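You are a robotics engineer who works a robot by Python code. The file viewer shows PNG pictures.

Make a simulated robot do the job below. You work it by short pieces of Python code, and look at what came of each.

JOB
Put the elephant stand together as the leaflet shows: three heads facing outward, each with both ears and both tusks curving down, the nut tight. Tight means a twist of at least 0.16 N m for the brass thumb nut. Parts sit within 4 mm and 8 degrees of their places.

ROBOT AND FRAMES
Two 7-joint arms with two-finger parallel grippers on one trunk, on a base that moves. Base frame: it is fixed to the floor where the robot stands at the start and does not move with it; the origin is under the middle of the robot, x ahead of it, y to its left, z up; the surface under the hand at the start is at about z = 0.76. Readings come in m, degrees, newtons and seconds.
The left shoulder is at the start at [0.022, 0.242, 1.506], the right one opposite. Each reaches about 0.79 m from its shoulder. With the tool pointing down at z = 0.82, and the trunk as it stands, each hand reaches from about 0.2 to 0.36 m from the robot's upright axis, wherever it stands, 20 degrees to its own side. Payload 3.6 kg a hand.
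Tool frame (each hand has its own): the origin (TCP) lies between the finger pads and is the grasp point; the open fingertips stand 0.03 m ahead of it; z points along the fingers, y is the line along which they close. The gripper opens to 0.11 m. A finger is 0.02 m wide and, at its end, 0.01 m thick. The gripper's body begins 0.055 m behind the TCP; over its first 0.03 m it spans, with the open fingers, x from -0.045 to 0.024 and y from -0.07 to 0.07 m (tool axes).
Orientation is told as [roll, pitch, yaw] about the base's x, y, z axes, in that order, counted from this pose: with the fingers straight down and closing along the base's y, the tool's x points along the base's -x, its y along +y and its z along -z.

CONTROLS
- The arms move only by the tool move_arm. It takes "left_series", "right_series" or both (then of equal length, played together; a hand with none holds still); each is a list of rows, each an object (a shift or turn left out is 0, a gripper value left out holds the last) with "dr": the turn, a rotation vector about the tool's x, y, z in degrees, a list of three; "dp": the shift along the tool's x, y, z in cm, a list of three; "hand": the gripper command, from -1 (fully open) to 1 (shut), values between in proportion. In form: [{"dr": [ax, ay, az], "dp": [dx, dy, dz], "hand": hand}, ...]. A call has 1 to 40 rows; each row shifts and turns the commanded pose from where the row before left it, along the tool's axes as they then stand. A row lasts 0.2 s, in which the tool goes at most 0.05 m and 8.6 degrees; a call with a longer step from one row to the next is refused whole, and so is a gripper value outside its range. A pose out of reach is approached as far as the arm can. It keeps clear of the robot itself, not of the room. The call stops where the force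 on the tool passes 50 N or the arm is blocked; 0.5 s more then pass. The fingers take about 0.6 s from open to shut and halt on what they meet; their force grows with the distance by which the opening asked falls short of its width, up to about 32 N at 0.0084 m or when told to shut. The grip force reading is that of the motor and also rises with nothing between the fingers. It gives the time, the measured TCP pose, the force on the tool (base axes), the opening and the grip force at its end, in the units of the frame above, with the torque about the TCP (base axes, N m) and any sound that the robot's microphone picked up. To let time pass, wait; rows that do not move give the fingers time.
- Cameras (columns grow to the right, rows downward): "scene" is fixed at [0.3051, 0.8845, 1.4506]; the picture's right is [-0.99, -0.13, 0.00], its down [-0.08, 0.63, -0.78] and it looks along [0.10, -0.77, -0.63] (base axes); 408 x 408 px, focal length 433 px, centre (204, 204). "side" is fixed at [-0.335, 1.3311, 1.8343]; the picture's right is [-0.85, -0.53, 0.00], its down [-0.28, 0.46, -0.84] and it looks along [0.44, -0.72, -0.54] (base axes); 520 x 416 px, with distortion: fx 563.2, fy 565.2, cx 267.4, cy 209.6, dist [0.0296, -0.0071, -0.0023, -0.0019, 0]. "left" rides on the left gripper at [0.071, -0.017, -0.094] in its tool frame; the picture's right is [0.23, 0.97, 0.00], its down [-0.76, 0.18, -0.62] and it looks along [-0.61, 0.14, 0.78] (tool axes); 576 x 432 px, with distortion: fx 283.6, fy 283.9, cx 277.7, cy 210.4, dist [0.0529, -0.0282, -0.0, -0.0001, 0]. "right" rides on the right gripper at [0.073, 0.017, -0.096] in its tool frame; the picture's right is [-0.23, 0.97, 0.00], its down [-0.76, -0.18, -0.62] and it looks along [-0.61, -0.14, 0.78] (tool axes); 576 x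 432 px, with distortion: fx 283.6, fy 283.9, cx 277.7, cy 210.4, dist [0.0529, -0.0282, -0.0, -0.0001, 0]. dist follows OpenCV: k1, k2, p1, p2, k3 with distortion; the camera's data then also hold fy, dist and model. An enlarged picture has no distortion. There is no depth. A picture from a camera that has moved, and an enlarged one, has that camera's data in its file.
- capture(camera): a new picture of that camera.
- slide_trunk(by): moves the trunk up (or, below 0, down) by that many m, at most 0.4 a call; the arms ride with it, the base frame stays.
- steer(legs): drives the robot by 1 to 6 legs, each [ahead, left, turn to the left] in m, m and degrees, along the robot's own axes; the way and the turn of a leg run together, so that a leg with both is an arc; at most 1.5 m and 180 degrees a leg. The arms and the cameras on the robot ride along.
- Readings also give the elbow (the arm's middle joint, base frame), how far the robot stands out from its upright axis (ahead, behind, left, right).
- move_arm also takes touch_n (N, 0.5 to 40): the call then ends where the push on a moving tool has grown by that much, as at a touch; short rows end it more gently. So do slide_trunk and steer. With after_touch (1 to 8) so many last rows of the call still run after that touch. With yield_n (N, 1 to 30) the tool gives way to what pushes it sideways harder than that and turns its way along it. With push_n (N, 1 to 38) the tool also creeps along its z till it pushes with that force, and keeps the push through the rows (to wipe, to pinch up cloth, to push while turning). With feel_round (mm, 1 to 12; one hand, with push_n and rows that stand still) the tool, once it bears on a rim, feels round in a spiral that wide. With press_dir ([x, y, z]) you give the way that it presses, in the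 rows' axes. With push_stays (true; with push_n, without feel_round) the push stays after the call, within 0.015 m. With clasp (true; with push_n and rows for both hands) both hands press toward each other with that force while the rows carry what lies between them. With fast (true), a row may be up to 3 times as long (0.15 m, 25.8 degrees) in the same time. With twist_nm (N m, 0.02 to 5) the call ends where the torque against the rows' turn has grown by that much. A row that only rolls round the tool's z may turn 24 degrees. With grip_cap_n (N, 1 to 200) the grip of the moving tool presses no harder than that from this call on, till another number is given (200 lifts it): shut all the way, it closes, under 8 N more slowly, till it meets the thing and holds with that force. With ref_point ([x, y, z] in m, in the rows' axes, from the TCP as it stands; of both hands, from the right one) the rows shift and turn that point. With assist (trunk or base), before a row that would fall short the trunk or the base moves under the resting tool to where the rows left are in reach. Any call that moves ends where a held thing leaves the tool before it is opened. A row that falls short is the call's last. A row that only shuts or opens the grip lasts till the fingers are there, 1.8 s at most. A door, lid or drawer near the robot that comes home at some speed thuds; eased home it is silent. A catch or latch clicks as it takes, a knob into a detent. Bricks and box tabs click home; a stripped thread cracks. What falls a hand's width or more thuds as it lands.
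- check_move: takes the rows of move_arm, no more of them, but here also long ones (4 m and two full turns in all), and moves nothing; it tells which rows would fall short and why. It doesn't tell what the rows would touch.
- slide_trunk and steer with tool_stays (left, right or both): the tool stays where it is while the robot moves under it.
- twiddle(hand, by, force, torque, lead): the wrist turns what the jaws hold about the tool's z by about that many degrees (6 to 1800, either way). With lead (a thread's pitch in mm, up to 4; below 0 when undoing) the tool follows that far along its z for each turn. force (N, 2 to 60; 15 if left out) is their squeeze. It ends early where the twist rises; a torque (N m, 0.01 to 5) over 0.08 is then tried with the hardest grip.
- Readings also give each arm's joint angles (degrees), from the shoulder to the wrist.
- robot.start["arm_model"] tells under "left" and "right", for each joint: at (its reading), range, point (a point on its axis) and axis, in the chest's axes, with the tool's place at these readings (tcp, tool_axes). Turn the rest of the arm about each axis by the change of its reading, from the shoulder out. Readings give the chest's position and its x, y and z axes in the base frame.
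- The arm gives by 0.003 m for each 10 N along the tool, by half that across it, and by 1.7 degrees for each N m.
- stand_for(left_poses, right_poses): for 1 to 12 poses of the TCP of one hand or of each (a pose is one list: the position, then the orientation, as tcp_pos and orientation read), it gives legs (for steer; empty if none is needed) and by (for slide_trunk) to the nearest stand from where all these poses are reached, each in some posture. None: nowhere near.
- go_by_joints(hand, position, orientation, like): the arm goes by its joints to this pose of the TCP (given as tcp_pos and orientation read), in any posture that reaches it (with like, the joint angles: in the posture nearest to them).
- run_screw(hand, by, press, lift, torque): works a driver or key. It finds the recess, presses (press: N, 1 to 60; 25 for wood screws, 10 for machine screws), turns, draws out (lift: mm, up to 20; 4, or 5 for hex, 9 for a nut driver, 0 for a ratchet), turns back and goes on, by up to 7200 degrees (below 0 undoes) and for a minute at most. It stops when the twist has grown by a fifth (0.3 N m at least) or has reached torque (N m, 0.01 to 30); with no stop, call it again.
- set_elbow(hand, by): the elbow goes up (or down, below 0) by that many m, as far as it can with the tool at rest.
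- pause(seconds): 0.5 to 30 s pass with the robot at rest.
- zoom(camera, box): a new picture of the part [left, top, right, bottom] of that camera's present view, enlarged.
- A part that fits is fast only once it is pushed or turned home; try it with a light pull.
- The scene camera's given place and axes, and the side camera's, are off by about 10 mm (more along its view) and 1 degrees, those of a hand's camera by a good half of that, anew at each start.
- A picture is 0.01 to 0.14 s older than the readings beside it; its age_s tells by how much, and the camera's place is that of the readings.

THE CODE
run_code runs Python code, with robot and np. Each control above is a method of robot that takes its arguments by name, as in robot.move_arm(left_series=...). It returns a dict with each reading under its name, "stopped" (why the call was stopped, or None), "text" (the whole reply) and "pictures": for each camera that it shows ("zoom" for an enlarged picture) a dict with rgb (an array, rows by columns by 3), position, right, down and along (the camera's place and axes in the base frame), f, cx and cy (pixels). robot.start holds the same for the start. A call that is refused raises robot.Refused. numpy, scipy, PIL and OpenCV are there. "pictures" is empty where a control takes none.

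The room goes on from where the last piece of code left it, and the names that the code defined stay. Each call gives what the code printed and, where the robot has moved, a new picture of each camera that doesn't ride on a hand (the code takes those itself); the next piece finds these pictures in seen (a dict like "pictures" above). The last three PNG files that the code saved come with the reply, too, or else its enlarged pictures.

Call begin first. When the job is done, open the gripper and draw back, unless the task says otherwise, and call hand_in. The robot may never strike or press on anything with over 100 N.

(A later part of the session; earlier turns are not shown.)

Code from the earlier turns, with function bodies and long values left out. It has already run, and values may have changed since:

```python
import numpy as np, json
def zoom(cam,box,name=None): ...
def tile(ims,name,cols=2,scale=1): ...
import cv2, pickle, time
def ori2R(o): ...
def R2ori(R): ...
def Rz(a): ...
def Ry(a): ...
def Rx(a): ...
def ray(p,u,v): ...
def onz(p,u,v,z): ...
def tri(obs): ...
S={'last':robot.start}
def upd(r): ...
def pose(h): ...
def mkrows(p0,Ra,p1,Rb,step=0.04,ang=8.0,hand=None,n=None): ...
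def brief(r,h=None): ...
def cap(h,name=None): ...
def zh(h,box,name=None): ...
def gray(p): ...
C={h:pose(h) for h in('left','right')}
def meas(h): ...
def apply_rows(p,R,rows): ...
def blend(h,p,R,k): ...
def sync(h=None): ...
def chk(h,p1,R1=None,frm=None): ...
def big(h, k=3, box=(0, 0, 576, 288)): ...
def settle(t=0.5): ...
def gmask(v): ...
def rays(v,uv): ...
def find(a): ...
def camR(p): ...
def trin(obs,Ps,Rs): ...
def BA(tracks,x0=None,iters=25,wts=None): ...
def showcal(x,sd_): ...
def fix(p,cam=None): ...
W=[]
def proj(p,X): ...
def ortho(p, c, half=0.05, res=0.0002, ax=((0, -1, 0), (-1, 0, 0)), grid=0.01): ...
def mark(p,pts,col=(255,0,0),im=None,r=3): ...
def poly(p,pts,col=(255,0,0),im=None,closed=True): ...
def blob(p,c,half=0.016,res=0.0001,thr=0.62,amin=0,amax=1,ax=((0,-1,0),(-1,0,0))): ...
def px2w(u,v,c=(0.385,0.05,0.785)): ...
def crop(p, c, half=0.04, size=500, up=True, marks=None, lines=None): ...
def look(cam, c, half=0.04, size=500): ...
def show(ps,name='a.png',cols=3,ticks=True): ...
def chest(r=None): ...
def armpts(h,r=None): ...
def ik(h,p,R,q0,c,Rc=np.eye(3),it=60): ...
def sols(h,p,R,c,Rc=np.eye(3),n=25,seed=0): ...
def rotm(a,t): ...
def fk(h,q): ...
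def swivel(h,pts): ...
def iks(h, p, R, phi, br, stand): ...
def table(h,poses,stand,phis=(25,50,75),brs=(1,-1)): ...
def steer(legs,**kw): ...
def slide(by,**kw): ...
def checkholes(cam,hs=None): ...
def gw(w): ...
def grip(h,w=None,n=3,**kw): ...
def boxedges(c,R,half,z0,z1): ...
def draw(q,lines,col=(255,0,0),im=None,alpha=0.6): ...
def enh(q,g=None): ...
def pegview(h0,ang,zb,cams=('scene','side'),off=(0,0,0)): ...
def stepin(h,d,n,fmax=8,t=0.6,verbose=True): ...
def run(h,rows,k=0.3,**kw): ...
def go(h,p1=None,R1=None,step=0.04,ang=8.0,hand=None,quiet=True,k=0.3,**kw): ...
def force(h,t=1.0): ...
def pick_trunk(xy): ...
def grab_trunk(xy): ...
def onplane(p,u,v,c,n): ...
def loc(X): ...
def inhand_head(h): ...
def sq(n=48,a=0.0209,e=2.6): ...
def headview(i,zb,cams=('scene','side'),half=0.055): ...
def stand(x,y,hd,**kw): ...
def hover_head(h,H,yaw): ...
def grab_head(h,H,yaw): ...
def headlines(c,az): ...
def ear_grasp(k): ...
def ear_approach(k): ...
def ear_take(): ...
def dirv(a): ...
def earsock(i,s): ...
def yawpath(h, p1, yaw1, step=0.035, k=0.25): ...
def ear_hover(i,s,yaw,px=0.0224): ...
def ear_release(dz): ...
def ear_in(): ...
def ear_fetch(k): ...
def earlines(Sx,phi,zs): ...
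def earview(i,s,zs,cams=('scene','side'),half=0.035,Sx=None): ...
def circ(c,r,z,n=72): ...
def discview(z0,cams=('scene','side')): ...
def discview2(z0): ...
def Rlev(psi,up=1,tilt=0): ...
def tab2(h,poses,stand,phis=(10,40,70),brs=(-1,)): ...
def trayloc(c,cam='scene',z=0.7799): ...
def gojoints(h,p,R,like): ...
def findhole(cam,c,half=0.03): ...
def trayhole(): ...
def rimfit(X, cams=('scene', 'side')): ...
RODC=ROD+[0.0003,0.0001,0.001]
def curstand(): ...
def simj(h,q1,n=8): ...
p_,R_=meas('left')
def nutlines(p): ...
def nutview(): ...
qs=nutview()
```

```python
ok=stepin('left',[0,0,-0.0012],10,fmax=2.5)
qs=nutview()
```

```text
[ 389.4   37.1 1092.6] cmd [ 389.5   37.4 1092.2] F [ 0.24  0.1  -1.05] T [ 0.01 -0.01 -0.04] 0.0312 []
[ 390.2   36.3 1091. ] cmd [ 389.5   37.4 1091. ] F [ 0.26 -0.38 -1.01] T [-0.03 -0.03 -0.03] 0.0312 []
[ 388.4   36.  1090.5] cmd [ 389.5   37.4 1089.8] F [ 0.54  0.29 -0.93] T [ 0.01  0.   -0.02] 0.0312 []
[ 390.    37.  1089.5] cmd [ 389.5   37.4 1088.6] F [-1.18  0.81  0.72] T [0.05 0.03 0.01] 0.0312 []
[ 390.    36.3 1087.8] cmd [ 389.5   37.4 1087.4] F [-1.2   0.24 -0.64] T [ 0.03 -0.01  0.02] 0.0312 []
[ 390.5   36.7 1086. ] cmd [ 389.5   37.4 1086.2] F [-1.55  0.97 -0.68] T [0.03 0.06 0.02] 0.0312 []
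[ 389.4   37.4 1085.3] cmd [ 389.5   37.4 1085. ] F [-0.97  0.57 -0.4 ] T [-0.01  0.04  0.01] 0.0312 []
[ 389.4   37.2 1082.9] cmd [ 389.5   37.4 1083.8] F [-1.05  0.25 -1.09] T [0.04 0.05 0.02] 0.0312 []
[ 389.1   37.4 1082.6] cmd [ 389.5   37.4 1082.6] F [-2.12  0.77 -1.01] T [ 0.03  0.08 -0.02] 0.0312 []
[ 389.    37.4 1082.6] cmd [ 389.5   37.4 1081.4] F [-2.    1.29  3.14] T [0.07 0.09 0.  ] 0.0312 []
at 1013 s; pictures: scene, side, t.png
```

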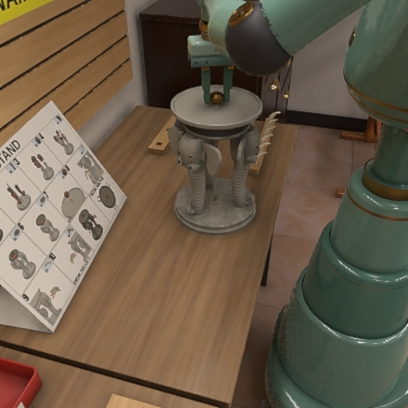

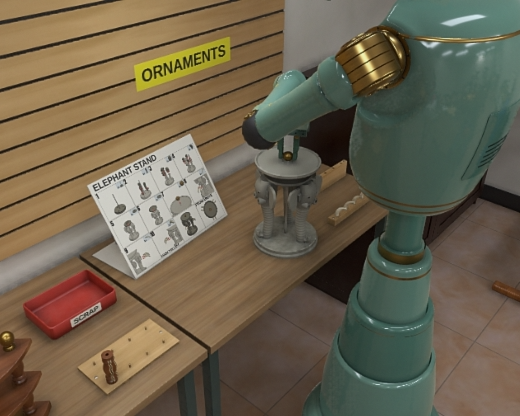

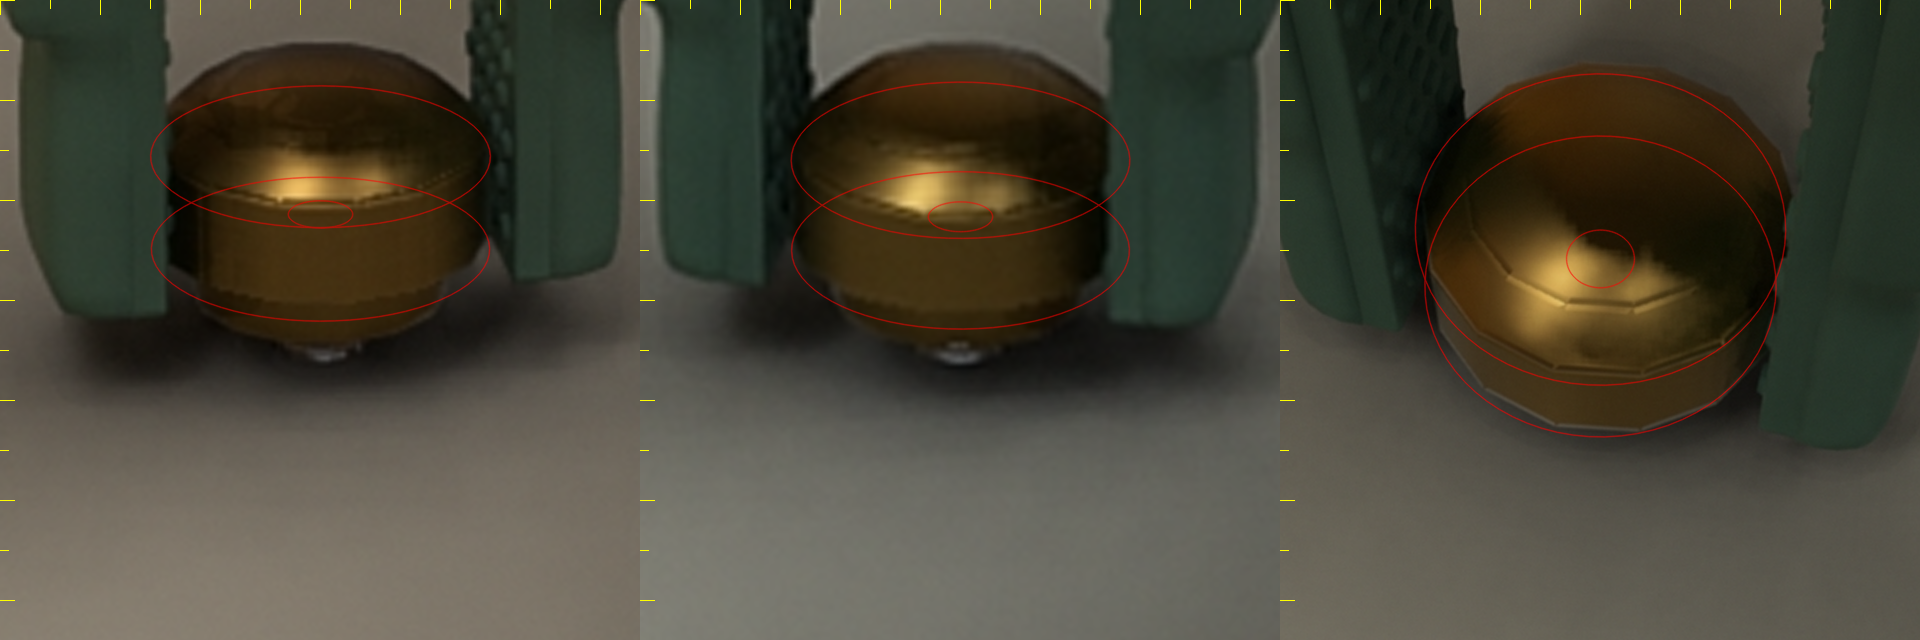

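```python
go('left',C['left'][0]+[-0.0004,0.0002,0],k=0.0); print(force('left',0.6))
ref_scene=look('scene',[0.3887,0.0373,0.92],0.17,800)
r=upd(robot.twiddle(hand='left',by=360,force=15,torque=0.22,lead=1.25)); sync()
print(r['text'])
qs=nutview()
```

```text
(array([-1.58,  1.19,  2.83]), array([0.02, 0.14, 0.03]))
clock: 1031.1
left_tcp_pos: [0.3883, 0.0376, 1.0818]
left_orientation: [0.0, 0.0, 106.8]
left_wrist_force: [0.0, -0.1, 0.7]
left_mean force: [-0.37, 0.05, 0.1]
left_wrist_torque: [0.0, -0.01, 0.0]
left_gripper_width: 0.0488
left_grasp_force: 0.1
left_joint angles: [57.1, 13.8, -83.6, 87.9, 90.8, -104.8, -137.1]
left_elbow: [0.3288, 0.3189, 1.3041]
right_tcp_pos: [0.4022, -0.2509, 1.478]
right_orientation: [-0.3, 0.2, -14.8]
right_wrist_force: [0.1, 0.2, -0.1]
right_mean force: [0.15, 0.01, 0.01]
right_wrist_torque: [-0.03, 0.02, 0.01]
right_gripper_width: 0.0744
right_grasp_force: 0.0
right_joint angles: [131.7, 41.1, -115.7, 87.5, 158.8, -117.0, 84.8]
right_elbow: [0.1468, -0.3751, 1.6252]
trunk travel left (down, up): [-0.586, 0.177]
robot x, y, heading: [0.0025, 0.0893, -9.8]
stands out: [0.506, 0.289, 0.35, 0.504]
chest position: [0.0036, 0.0838, 1.472]
chest axes: [[0.9851, -0.1718, -0.0094], [0.1718, 0.9851, 0.0002], [0.0092, -0.0018, 1.0]]
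fingers rolled: 360.0
strokes: 3
at 1031 s; pictures: scene, side, t.png
```

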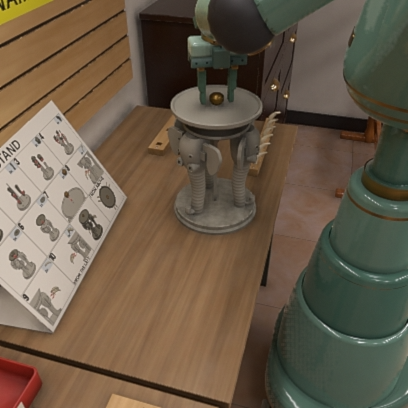

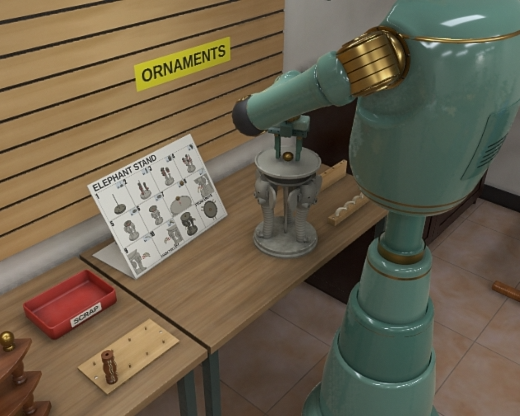

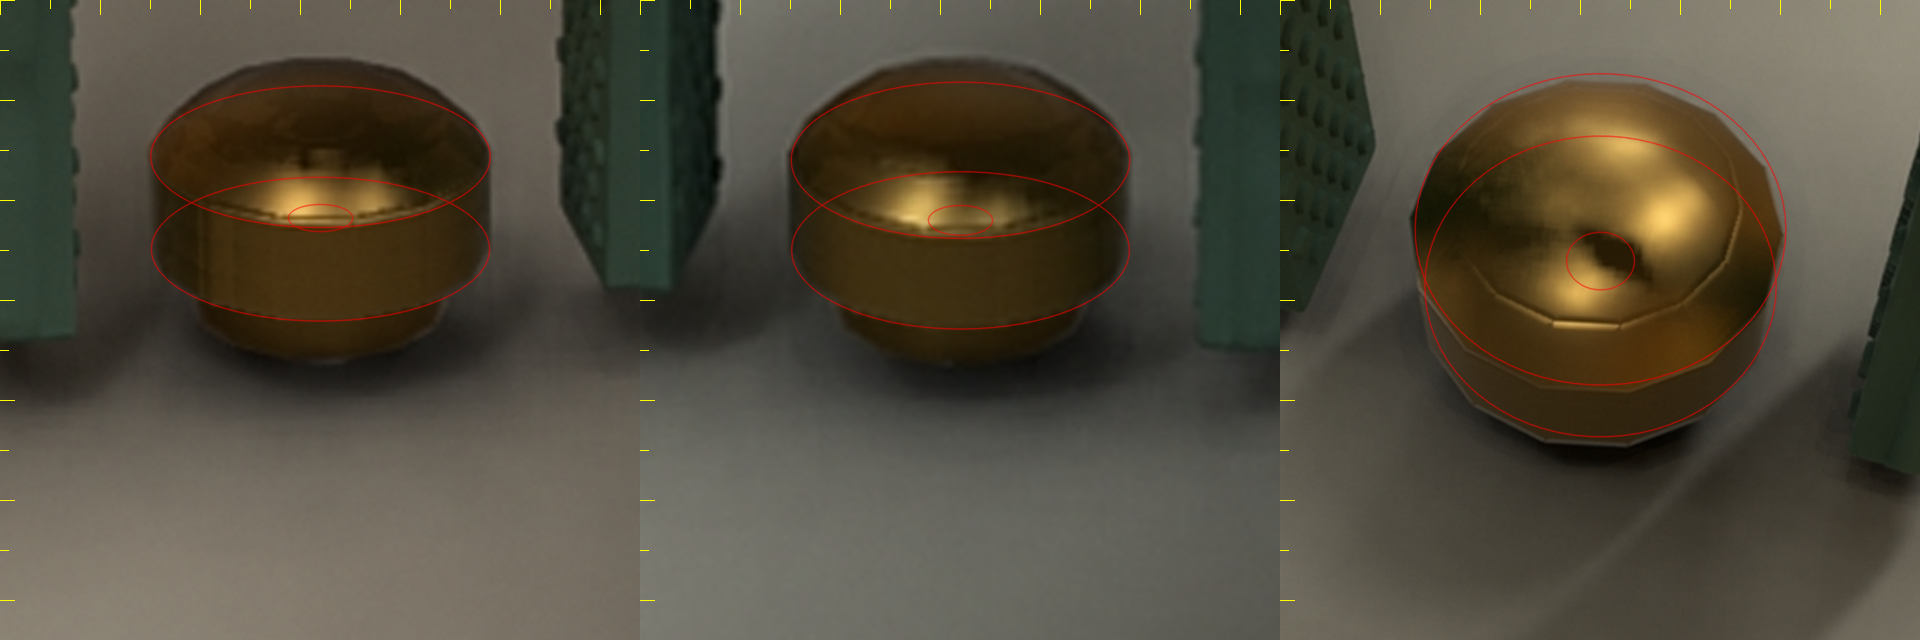

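```python
r=upd(robot.twiddle(hand='left',by=1800,force=15,torque=0.24,lead=1.25)); sync()
print('\n'.join(l for l in r['text'].split('\n') if not l.startswith('right')))
qs=nutview()
now=look('scene',[0.3887,0.0373,0.92],0.17,800)
show([ref_scene,now],'u.png',2)
```

```text
clock: 1098.5
left_tcp_pos: [0.3896, 0.0367, 1.0797]
left_orientation: [0.2, -0.7, 96.6]
left_wrist_force: [0.3, 0.3, 0.3]
left_mean force: [0.4, 0.07, -0.48]
left_wrist_torque: [-0.02, 0.06, -0.01]
left_gripper_width: 0.0488
left_grasp_force: 0.0
left_joint angles: [61.5, 13.3, -89.5, 86.9, 92.9, -100.2, -147.3]
left_elbow: [0.3415, 0.3136, 1.3206]
trunk travel left (down, up): [-0.585, 0.178]
robot x, y, heading: [0.0025, 0.0893, -9.8]
stands out: [0.506, 0.289, 0.343, 0.504]
chest position: [0.0034, 0.0838, 1.472]
chest axes: [[0.9851, -0.1718, -0.0093], [0.1718, 0.9851, 0.0001], [0.0091, -0.0017, 1.0]]
fingers rolled: 1090.0
strokes: 7
at 1099 s; pictures: scene, side, t.png, u.png
```

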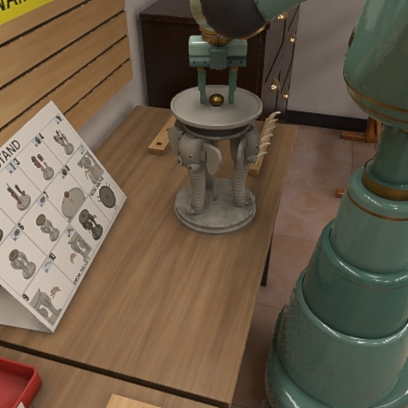

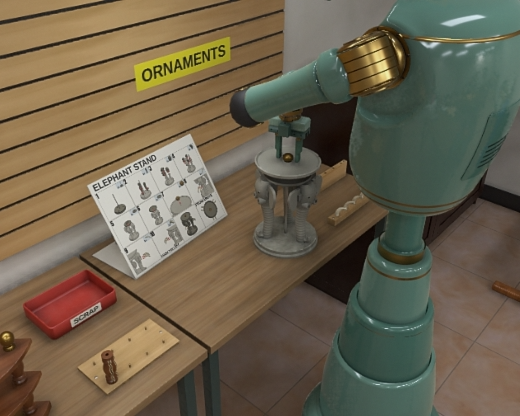

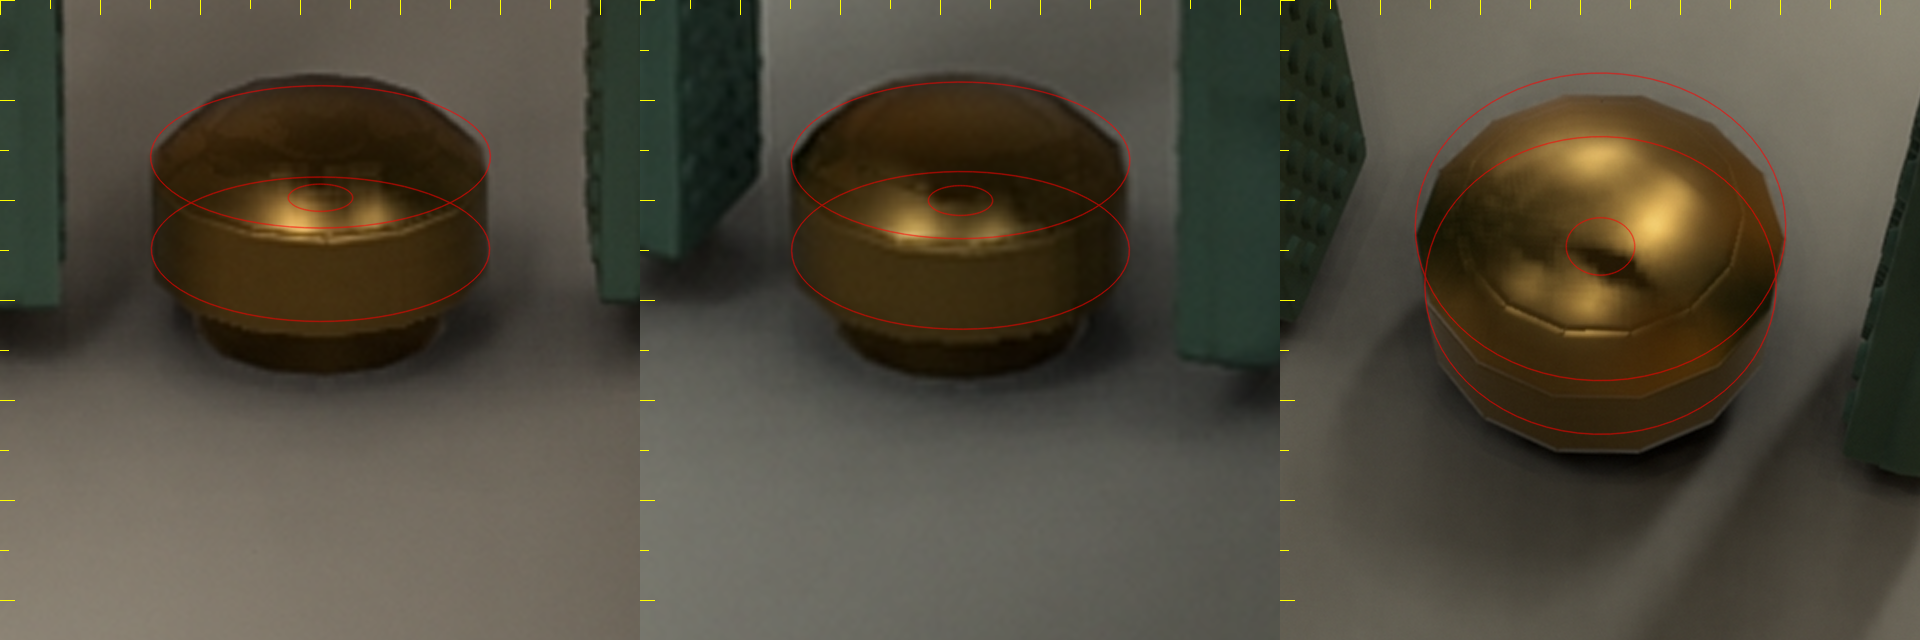

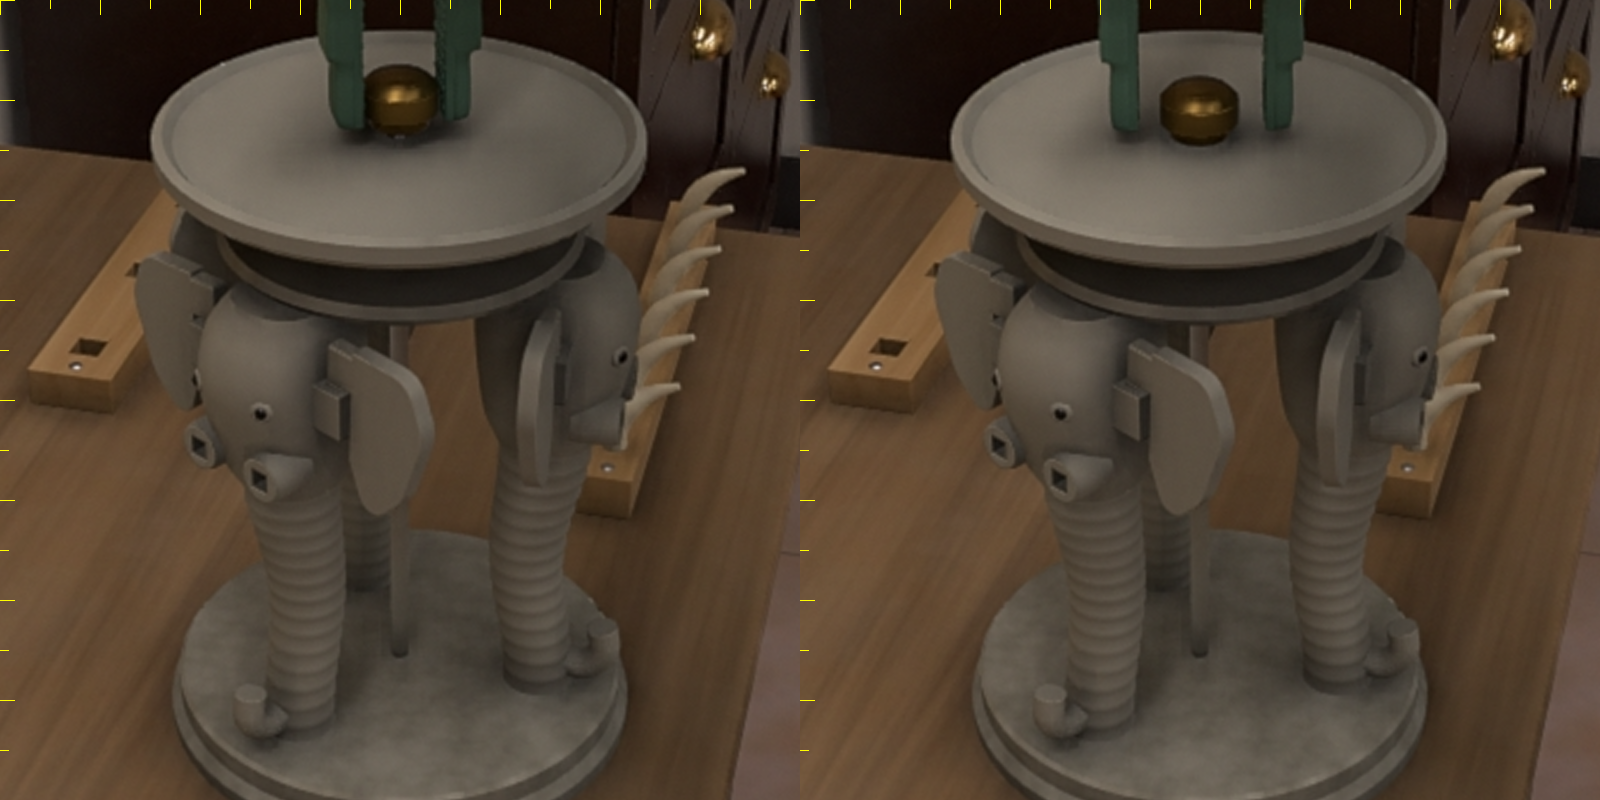

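```python
print({k:v for k,v in r.items() if k not in('pictures','text') and not k.startswith(('left','right'))})
c=look('left',[RODC[0],RODC[1],1.0595],0.025,600)
im=ortho(c['raw'],[RODC[0],RODC[1],1.0595],0.022,0.00005,grid=0.005)
o_=im.copy()
for a_ in range(0,360,30):
    d=dirv(a_); cv2.putText(o_,str(a_),(int(440-d[1]*390)-15,int(440-d[0]*390)),0,0.6,(255,255,255),1)
cv2.circle(o_,(440,440),310,(255,0,0),1)
show([o_],'t.png',1)
```

```text
{'stopped': None, 'clock': 1098.5, 'trunk travel left (down, up)': [-0.585, 0.178], 'robot x, y, heading': [0.0025, 0.0893, -9.8], 'stands out': [0.506, 0.289, 0.343, 0.504], 'chest position': [0.0034, 0.0838, 1.472], 'chest axes': [[0.9851, -0.1718, -0.0093], [0.1718, 0.9851, 0.0001], [0.0091, -0.0017, 1.0]], 'fingers rolled': 1090.0, 'strokes': 7}
at 1099 s; pictures: t.png
```

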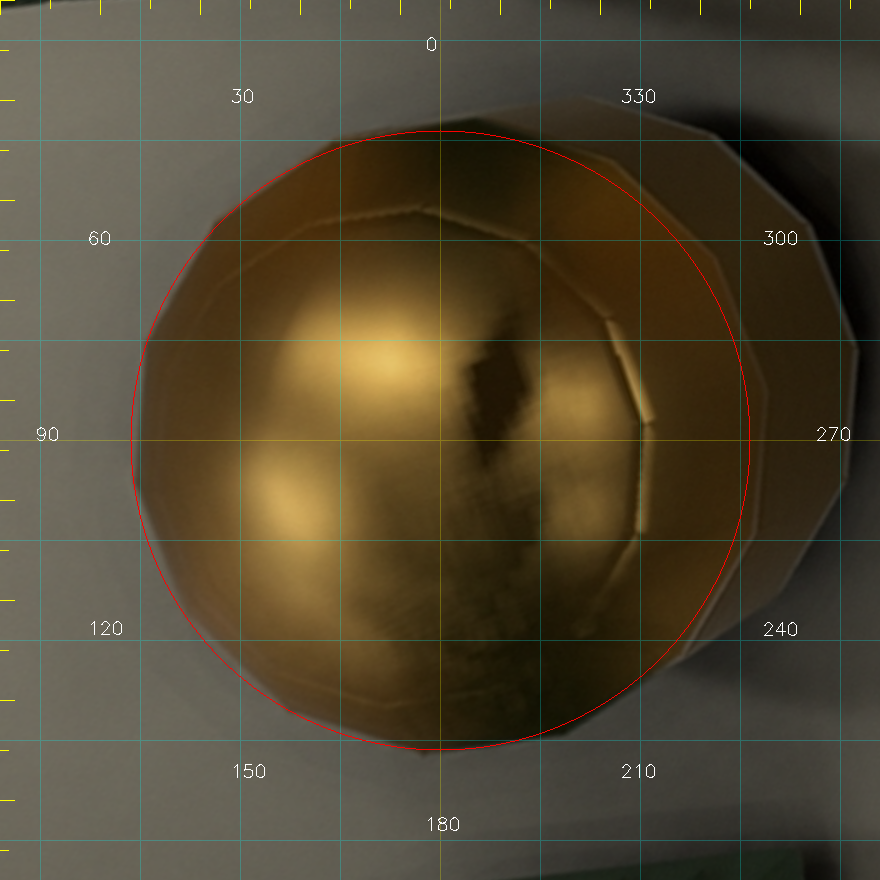

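```python
pN=np.array([0.3888,0.0373,1.0780])
go('left',pN,[0,0,149.4],k=0.0)
F0,T0=force('left',0.6); print(F0,T0, meas('left')[0])
r=grip('left',None); brief(r,'left')
def tq(h,n=4):
    Ts=[];Fs=[]
    for _ in range(n):
        F,T=force(h,0.5); Ts.append(T);Fs.append(F)
    return np.mean(Fs,0).round(2),np.mean(Ts,0).round(3)
print(tq('left'))
for k in range(8):
    r=run('left',[{'dr':[0,0,1.5]}],k=0.0); F,T=tq('left',2); print(k,S['last']['left_orientation'],F,T,S['last']['left_gripper_width'])
    if abs(T[2])>0.21: break
```

```text
[-0.63 -0.02 -0.04] [-0.03  0.01  0.02] [0.3883 0.0378 1.0779]
left p [0.3885 0.0374 1.0775] o [0.1, 0.0, 149.5] F [2.0, -1.1, -0.1] T [-0.1, -0.01, -0.06] w 0.0313 g 31.5 stop None
(array([ 1.74, -1.73,  0.12]), array([-0.038,  0.028,  0.002]))
0 [0.1, 0.2, 148.1] [ 3.9  -1.74  0.01] [-0.06   0.02   0.025] 0.0313
1 [0.1, 0.5, 146.4] [ 2.64 -1.74 -0.24] [-0.14   0.1    0.025] 0.0313
2 [0.1, 0.3, 144.9] [ 1.95 -1.48  0.15] [-0.185  0.02   0.03 ] 0.0313
3 [0.0, 0.3, 143.6] [ 2.05 -2.57 -0.02] [-0.005 -0.015  0.015] 0.0313
4 [0.1, 0.4, 142.1] [ 1.88 -2.56  0.1 ] [-0.03 -0.03  0.02] 0.0313
5 [0.0, 0.4, 140.7] [ 2.09 -2.41 -0.06] [-0.02  -0.025  0.035] 0.0313
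6 [0.0, 0.4, 139.2] [ 2.26 -2.25  0.02] [-0.02  -0.025  0.03 ] 0.0313
7 [0.1, 0.4, 137.5] [ 1.84 -2.5  -0.2 ] [-0.01 -0.02  0.03] 0.0313
at 1116 s; pictures: scene, side
```

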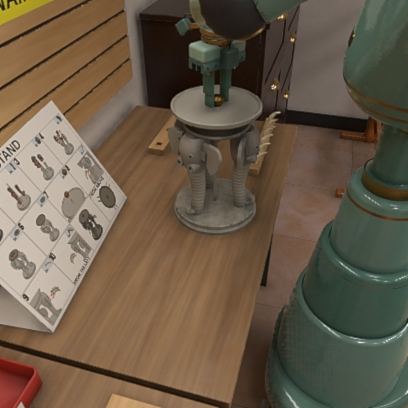

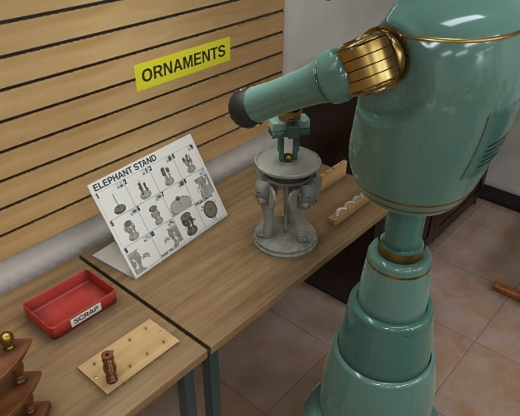

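```python
grip('left',0.045)
n=11; r=run('left',[{'dr':[0,0,-231.43/n]}]*n,k=0.0); print(r['left_joint angles'],r['left_orientation'])
go('left',[0.3890,0.0371,1.0778],[0,0,137.5+231.43],k=0.0)
r=grip('left',None); brief(r,'left'); print(tq('left',2))
for k in range(8):
    r=run('left',[{'dr':[0,0,3],'dp':[0,0,0.125*3/360]}]*10,k=0.0,twist_nm=0.12); F,T=tq('left',2); print(k,r['stopped'],S['last']['left_orientation'],F,T,S['last']['left_gripper_width'],S['last']['left_joint angles'][6])
    if r['stopped'] or abs(T[2])>0.1: break
```

```text
[64.5, 13.8, -93.9, 87.5, 93.4, -95.0, 124.3] [0.0, 0.0, 8.7]
left p [0.3901 0.0372 1.0786] o [0.1, -0.1, 9.0] F [2.7, -2.0, 0.3] T [0.05, -0.02, -0.01] w 0.0307 g 31.7 stop None
(array([ 2.2 , -2.14,  1.15]), array([ 0.06 , -0.015,  0.035]))
0 None [0.1, -0.2, -20.8] [ 4.23 -2.5   0.34] [-0.04  -0.015  0.05 ] 0.0307 94.8
1 None [0.3, -0.2, -51.1] [ 1.96 -2.51  0.18] [-0.02   0.     0.005] 0.0307 64.6
2 None [0.2, -0.3, -81.3] [ 2.58 -4.5   0.14] [-0.035  0.     0.005] 0.0307 34.3
3 None [0.1, -0.3, -111.0] [ 2.02 -2.22 -0.13] [-0.015  0.025 -0.005] 0.0307 4.5
4 stopped in row 8 (left hand): the torque grew by the amount asked; the commanded pose is now the measured one [0.3, -0.2, -131.7] [ 2.34 -2.15  0.34] [-0.02  -0.135 -0.055] 0.0307 -16.4
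at 1141 s; pictures: scene, side
```

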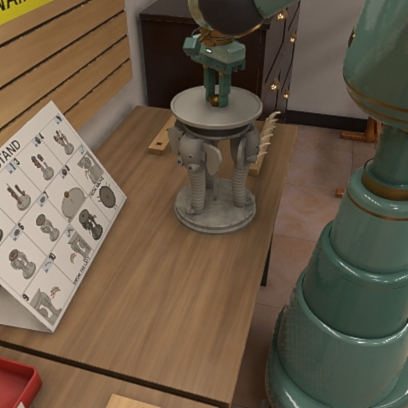

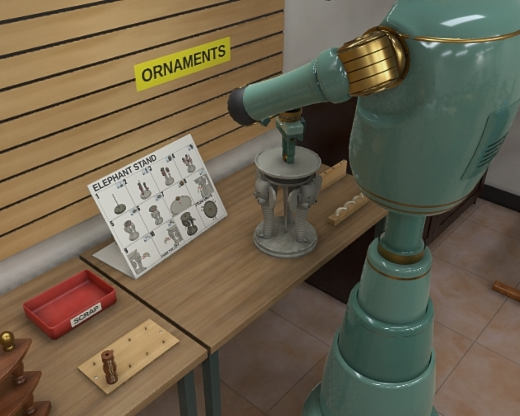

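```python
for k in range(25):
    r=run('left',[{'dr':[0,0,1.0]}],k=0.0); F,T=tq('left',3); print(k,S['last']['left_orientation'],F,T,S['last']['left_gripper_width'])
    if abs(T[2])>0.23: break
now=look('scene',[0.3887,0.0373,0.92],0.17,800)
show([ref_scene,now],'u.png',2)
```

```text
0 [0.4, -0.2, -132.4] [ 2.2  -1.98  0.17] [-0.017  0.01   0.097] 0.0307
1 [0.3, -0.3, -133.2] [1.88 0.83 1.69] [-0.003 -0.077  0.1  ] 0.0307
2 [0.3, -0.2, -134.3] [2.11 1.21 1.64] [0.01  0.    0.097] 0.0307
3 [0.3, -0.1, -135.3] [1.82 0.96 1.48] [ 0.01  -0.01   0.137] 0.0307
4 [0.2, -0.2, -136.4] [ 2.49 -1.36  1.36] [-0.01  -0.037  0.08 ] 0.0307
5 [0.4, -0.4, -137.5] [-0.34 -2.45  1.49] [-0.017  0.02   0.137] 0.0307
6 [0.4, -0.4, -138.4] [-0.71 -2.5   1.22] [0.007 0.013 0.11 ] 0.0307
7 [0.3, -0.5, -139.3] [-0.72 -2.38  1.17] [-0.023 -0.057  0.097] 0.0307
8 [0.4, -0.4, -140.2] [1.74 0.59 1.69] [-0.017 -0.037  0.133] 0.0307
9 [0.4, -0.3, -141.4] [ 2.6  -1.97  1.32] [-0.01  -0.047  0.107] 0.0307
10 [0.5, -0.4, -142.3] [ 2.71 -2.14  1.49] [0.    0.03  0.133] 0.0307
11 [0.5, -0.4, -143.2] [ 0.03 -2.28  1.35] [-0.01   0.     0.143] 0.0307
12 [0.4, -0.5, -144.5] [ 1.5  -2.63  1.12] [-0.007 -0.017  0.147] 0.0307
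13 [0.5, -0.2, -145.3] [-1.37  0.66  1.34] [0.007 0.02  0.133] 0.0307
14 [0.6, -0.3, -146.1] [-1.17 -2.27  0.05] [-0.02   0.033  0.157] 0.0307
15 [0.4, -0.2, -147.2] [-1.38 -2.23 -0.09] [-0.177 -0.037  0.153] 0.0309
16 [0.5, -0.2, -148.2] [ 1.66 -2.16  1.4 ] [-0.003 -0.03   0.11 ] 0.0309
17 [0.4, -0.2, -149.4] [ 1.65  0.86 -0.  ] [-0.037 -0.1    0.147] 0.0309
18 [0.5, -0.3, -150.2] [-1.26  0.85 -0.04] [ 0.    -0.013  0.147] 0.0309
19 [0.5, -0.2, -151.4] [ 1.08  0.84 -0.15] [-0.03  -0.04   0.147] 0.0307
20 [0.6, -0.4, -152.1] [1.57 1.09 0.04] [-0.023 -0.063  0.163] 0.0307
21 [0.6, -0.2, -153.2] [1.86 1.01 0.12] [-0.013 -0.067  0.187] 0.0307
22 [0.4, -0.1, -154.2] [ 1.59  1.1  -0.14] [ 0.057 -0.013  0.193] 0.0307
23 [0.5, -0.1, -155.2] [1.57 1.19 0.17] [-0.023  0.037  0.197] 0.0307
24 [0.5, -0.3, -156.2] [1.41 1.18 0.1 ] [-0.033 -0.03   0.223] 0.0307
at 1190 s; pictures: scene, side, u.png
```

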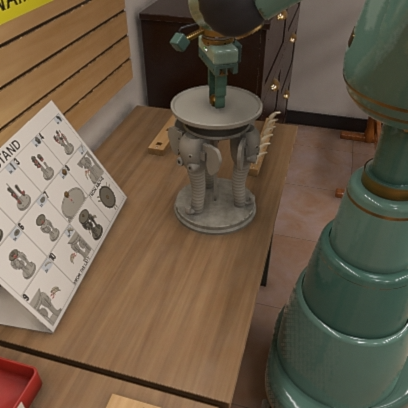

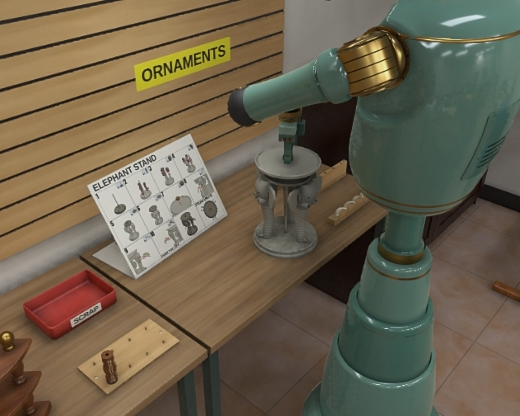

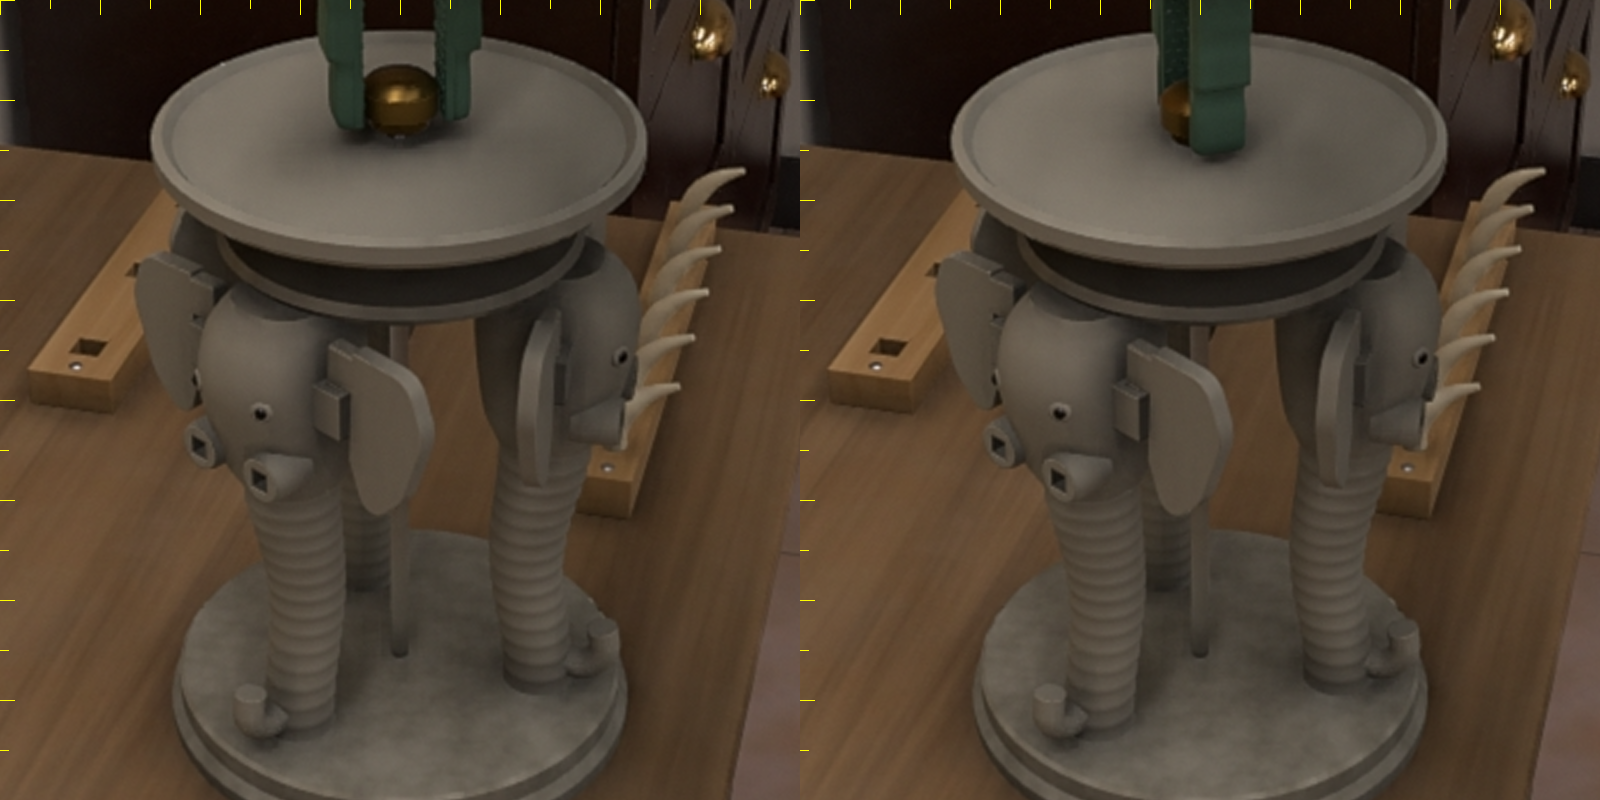

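```python
for k in range(15):
    r=run('left',[{'dr':[0,0,1.0]}],k=0.0); F,T=tq('left',3); print(k,S['last']['left_orientation'],F,T,S['last']['left_gripper_width'])
    if abs(T[2])>0.28: break
now=look('scene',[0.3887,0.0373,0.92],0.17,800)
d=cv2.absdiff(ref_scene['rgb'],now['rgb'])
show([np.clip(d.astype(int)*5,0,255).astype(np.uint8),now],'u.png',2)
```

```text
0 [0.7, -0.4, -157.3] [1.48 0.97 0.17] [0.007 0.017 0.163] 0.0307
1 [0.5, -0.3, -158.0] [1.67 1.12 0.16] [ 0.007 -0.007  0.193] 0.0307
2 [0.2, -0.2, -159.2] [1.48 1.75 1.5 ] [-0.11 -0.08  0.23] 0.0307
3 [0.4, -0.3, -160.3] [-1.28  0.66  0.1 ] [-0.05   0.073  0.19 ] 0.0307
4 [0.4, 0.0, -161.5] [1.21 0.95 1.17] [ 0.02  -0.033  0.203] 0.0307
5 [0.5, 0.0, -162.1] [-1.36  0.88  0.26] [-0.053  0.023  0.22 ] 0.0307
6 [0.6, -0.2, -163.3] [-1.06 -2.25  0.07] [-0.013 -0.013  0.213] 0.0307
7 [0.7, -0.4, -164.4] [-1.81  0.5  -0.16] [-0.007 -0.01   0.213] 0.0307
8 [0.6, -0.1, -165.1] [-1.78  0.74 -0.17] [0.02  0.03  0.217] 0.0307
9 [0.6, 0.1, -166.3] [-1.55  0.9  -0.02] [0.003 0.017 0.227] 0.0307
10 [0.6, -0.2, -167.2] [-1.74  0.8   0.01] [-0.027  0.017  0.247] 0.0308
11 [0.7, -0.3, -168.2] [-1.6   0.68  0.07] [-0.023  0.067  0.277] 0.0308
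12 [0.3, -0.1, -169.1] [-1.47  0.55  0.17] [0.06  0.04  0.247] 0.0308
13 [0.5, -0.2, -170.0] [-1.82  0.71 -0.08] [-0.017  0.     0.22 ] 0.0308
14 [0.4, 0.1, -171.2] [-1.5   0.97  0.14] [-0.017  0.037  0.237] 0.0308
at 1220 s; pictures: scene, side, u.png
```

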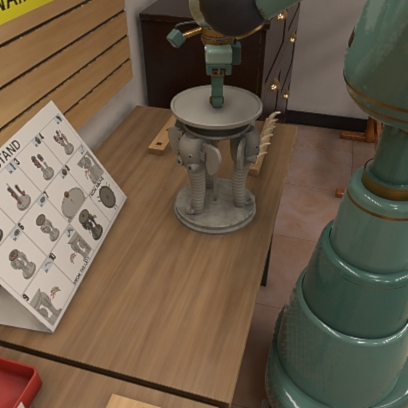

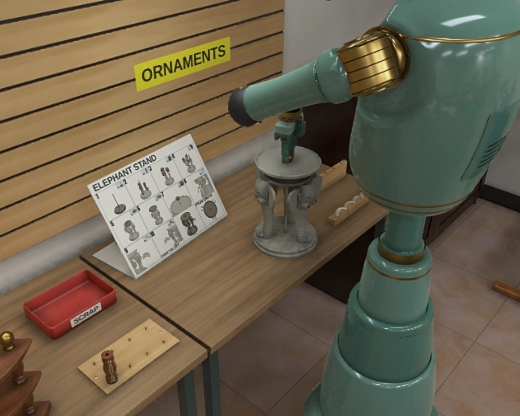

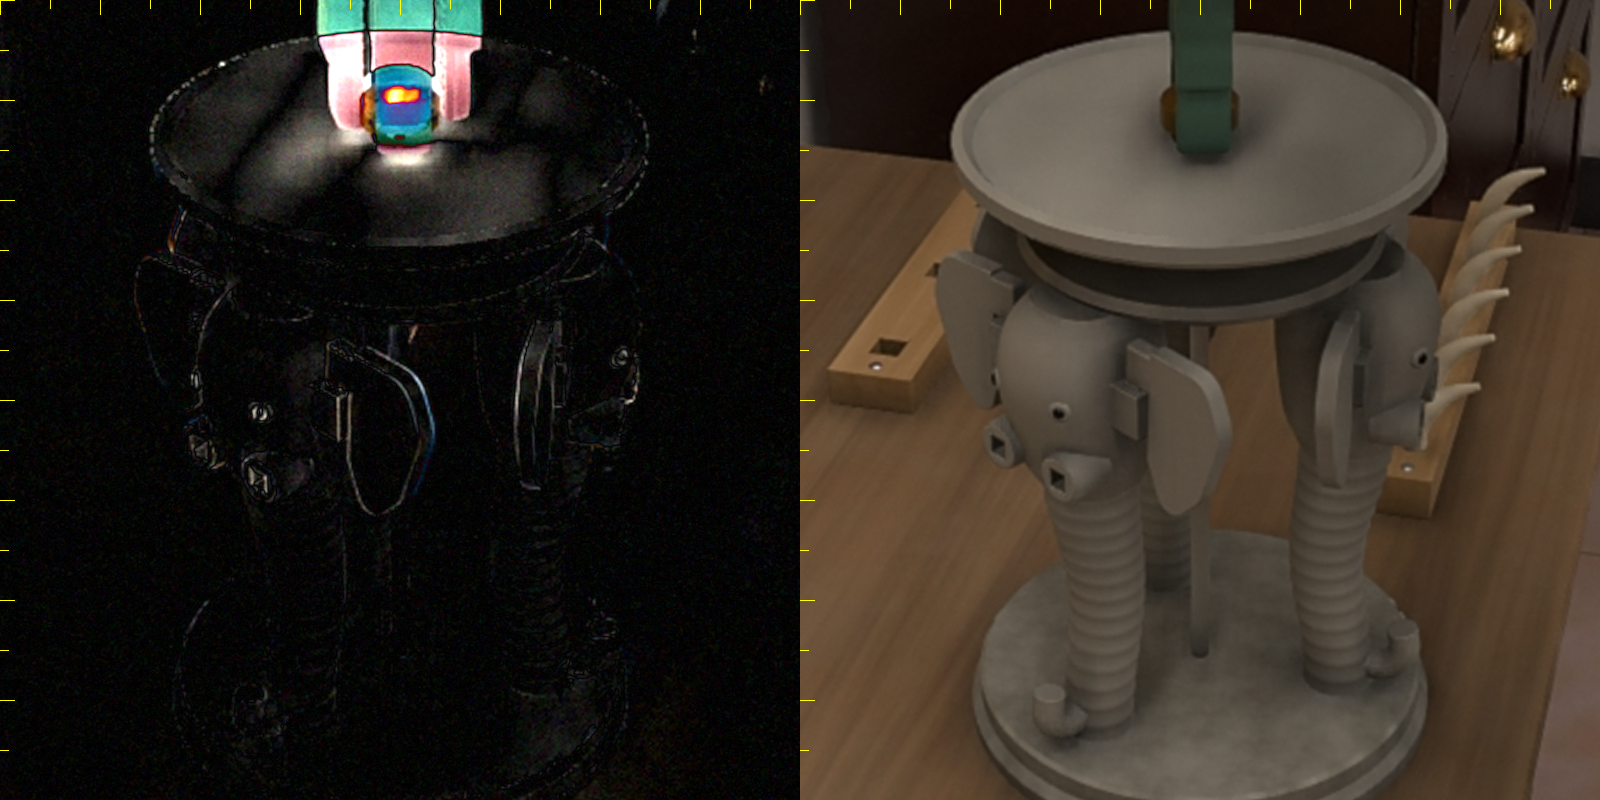

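```python
r=run('left',[{'dr':[0,0,1.0]}]*6,k=0.0); print(tq('left',8))
r=grip('left',0.05); print(tq('left',4))
go('left',C['left'][0]+[0,0,0.10],step=0.02)
print(S['last']['left_joint angles'],S['last']['left_orientation'])
r=run('left',[{'dr':[0,0,-15]}]*9); print(S['last']['left_joint angles'],S['last']['left_orientation'])
lf=look('scene',[0.66,0.25,0.90],0.22,900)
lf2=look('side',[0.66,0.25,0.90],0.22,900)
show([lf,lf2],'t.png',2)
```

```text
(array([-1.61,  0.58,  0.04]), array([0.002, 0.024, 0.189]))
(array([-0.03, -0.12, -0.06]), array([0.01, 0.01, 0.01]))
[74.2, 16.3, -89.4, 97.3, 107.6, -106.3, -53.0] [0.3, 0.1, -177.8]
[86.5, 14.8, -103.9, 97.5, 110.5, -90.2, 78.1] [0.1, -0.3, -42.5]
at 1233 s; pictures: scene, side, t.png
```

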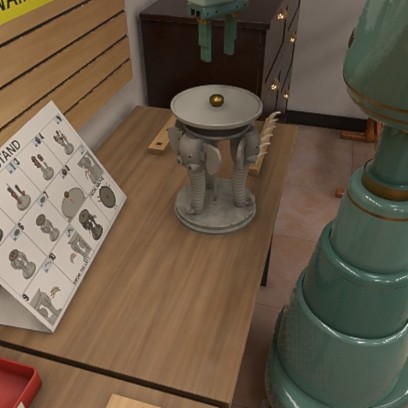

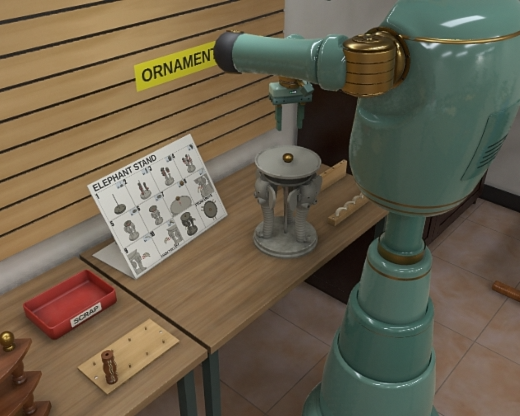

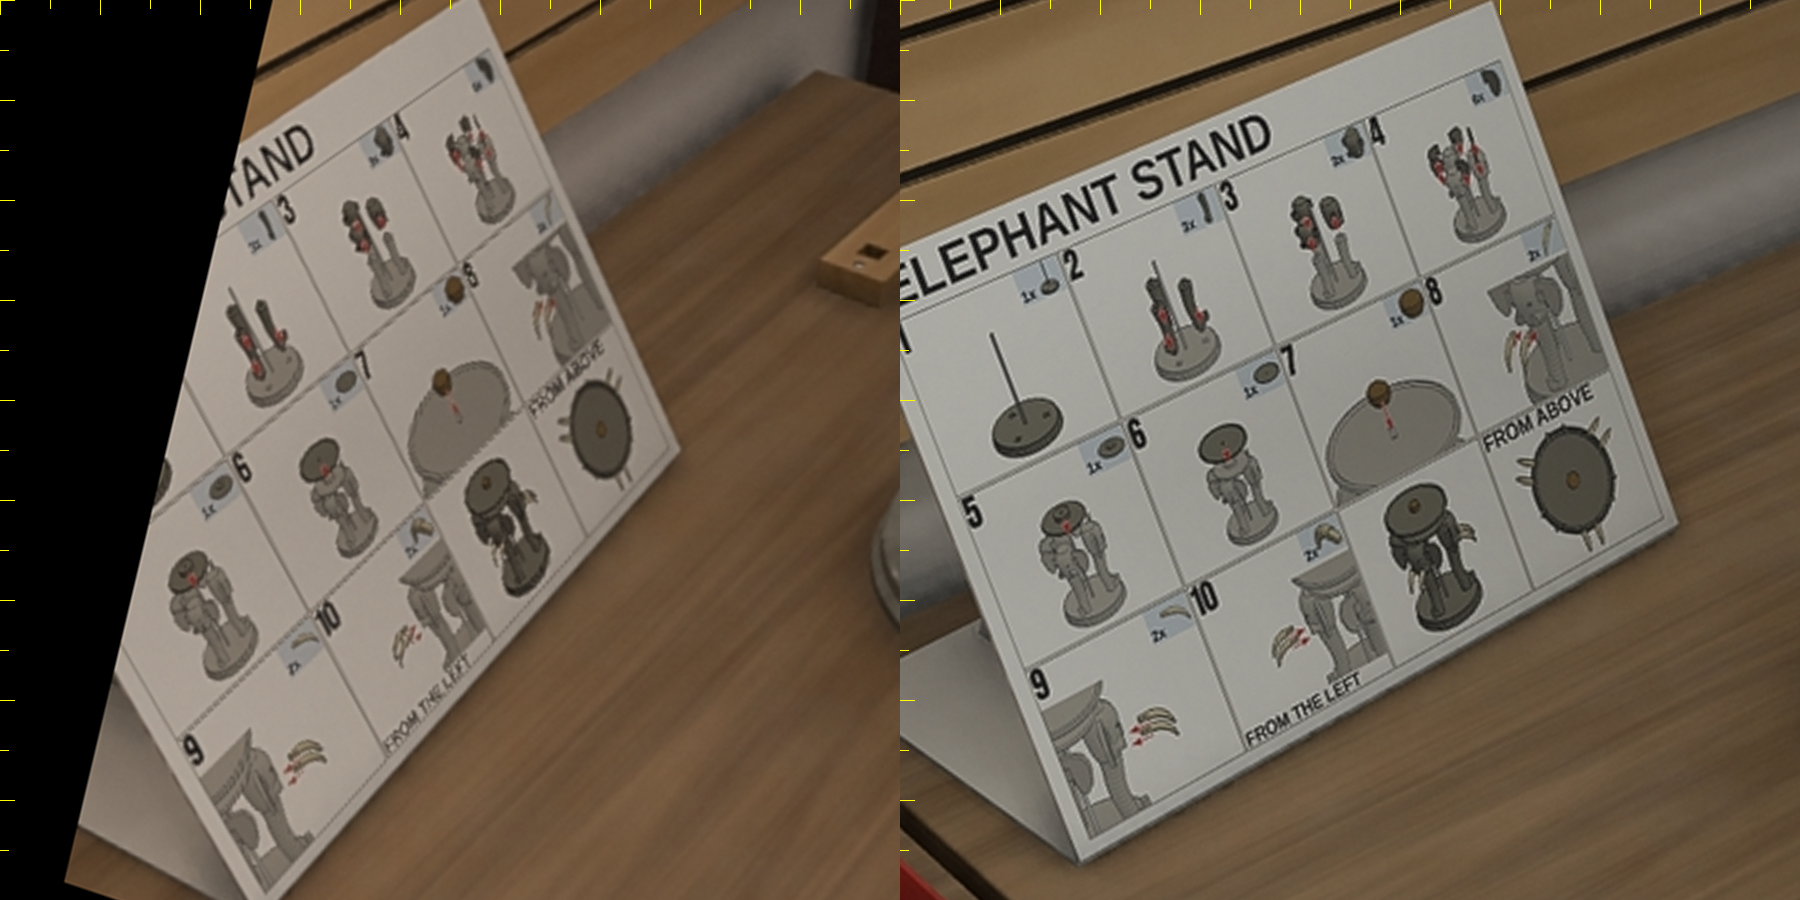

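```python
now=look('scene',[0.3887,0.0373,0.92],0.17,800)
d=cv2.absdiff(ref_scene['rgb'],now['rgb'])
show([np.clip(d.astype(int)*5,0,255).astype(np.uint8),now],'u.png',2)
a=look('scene',[0.25,-0.24,0.80],0.09,900); b=look('side',[0.25,-0.24,0.80],0.13,900)
show([enh(a),enh(b)],'t.png',2)
show([crop(W[i],[0.26,-0.22,0.80],0.12,640) for i in(13,14,25)],'v.png',3)
for i in(13,14,25): print(W[i]['position'])
```

```text
[0.35612548 0.05719013 1.23755859]
[0.31382621 0.17194573 1.23394434]
[ 0.3505444  -0.08395821  1.22204055]
at 1233 s; pictures: u.png, t.png, v.png
```

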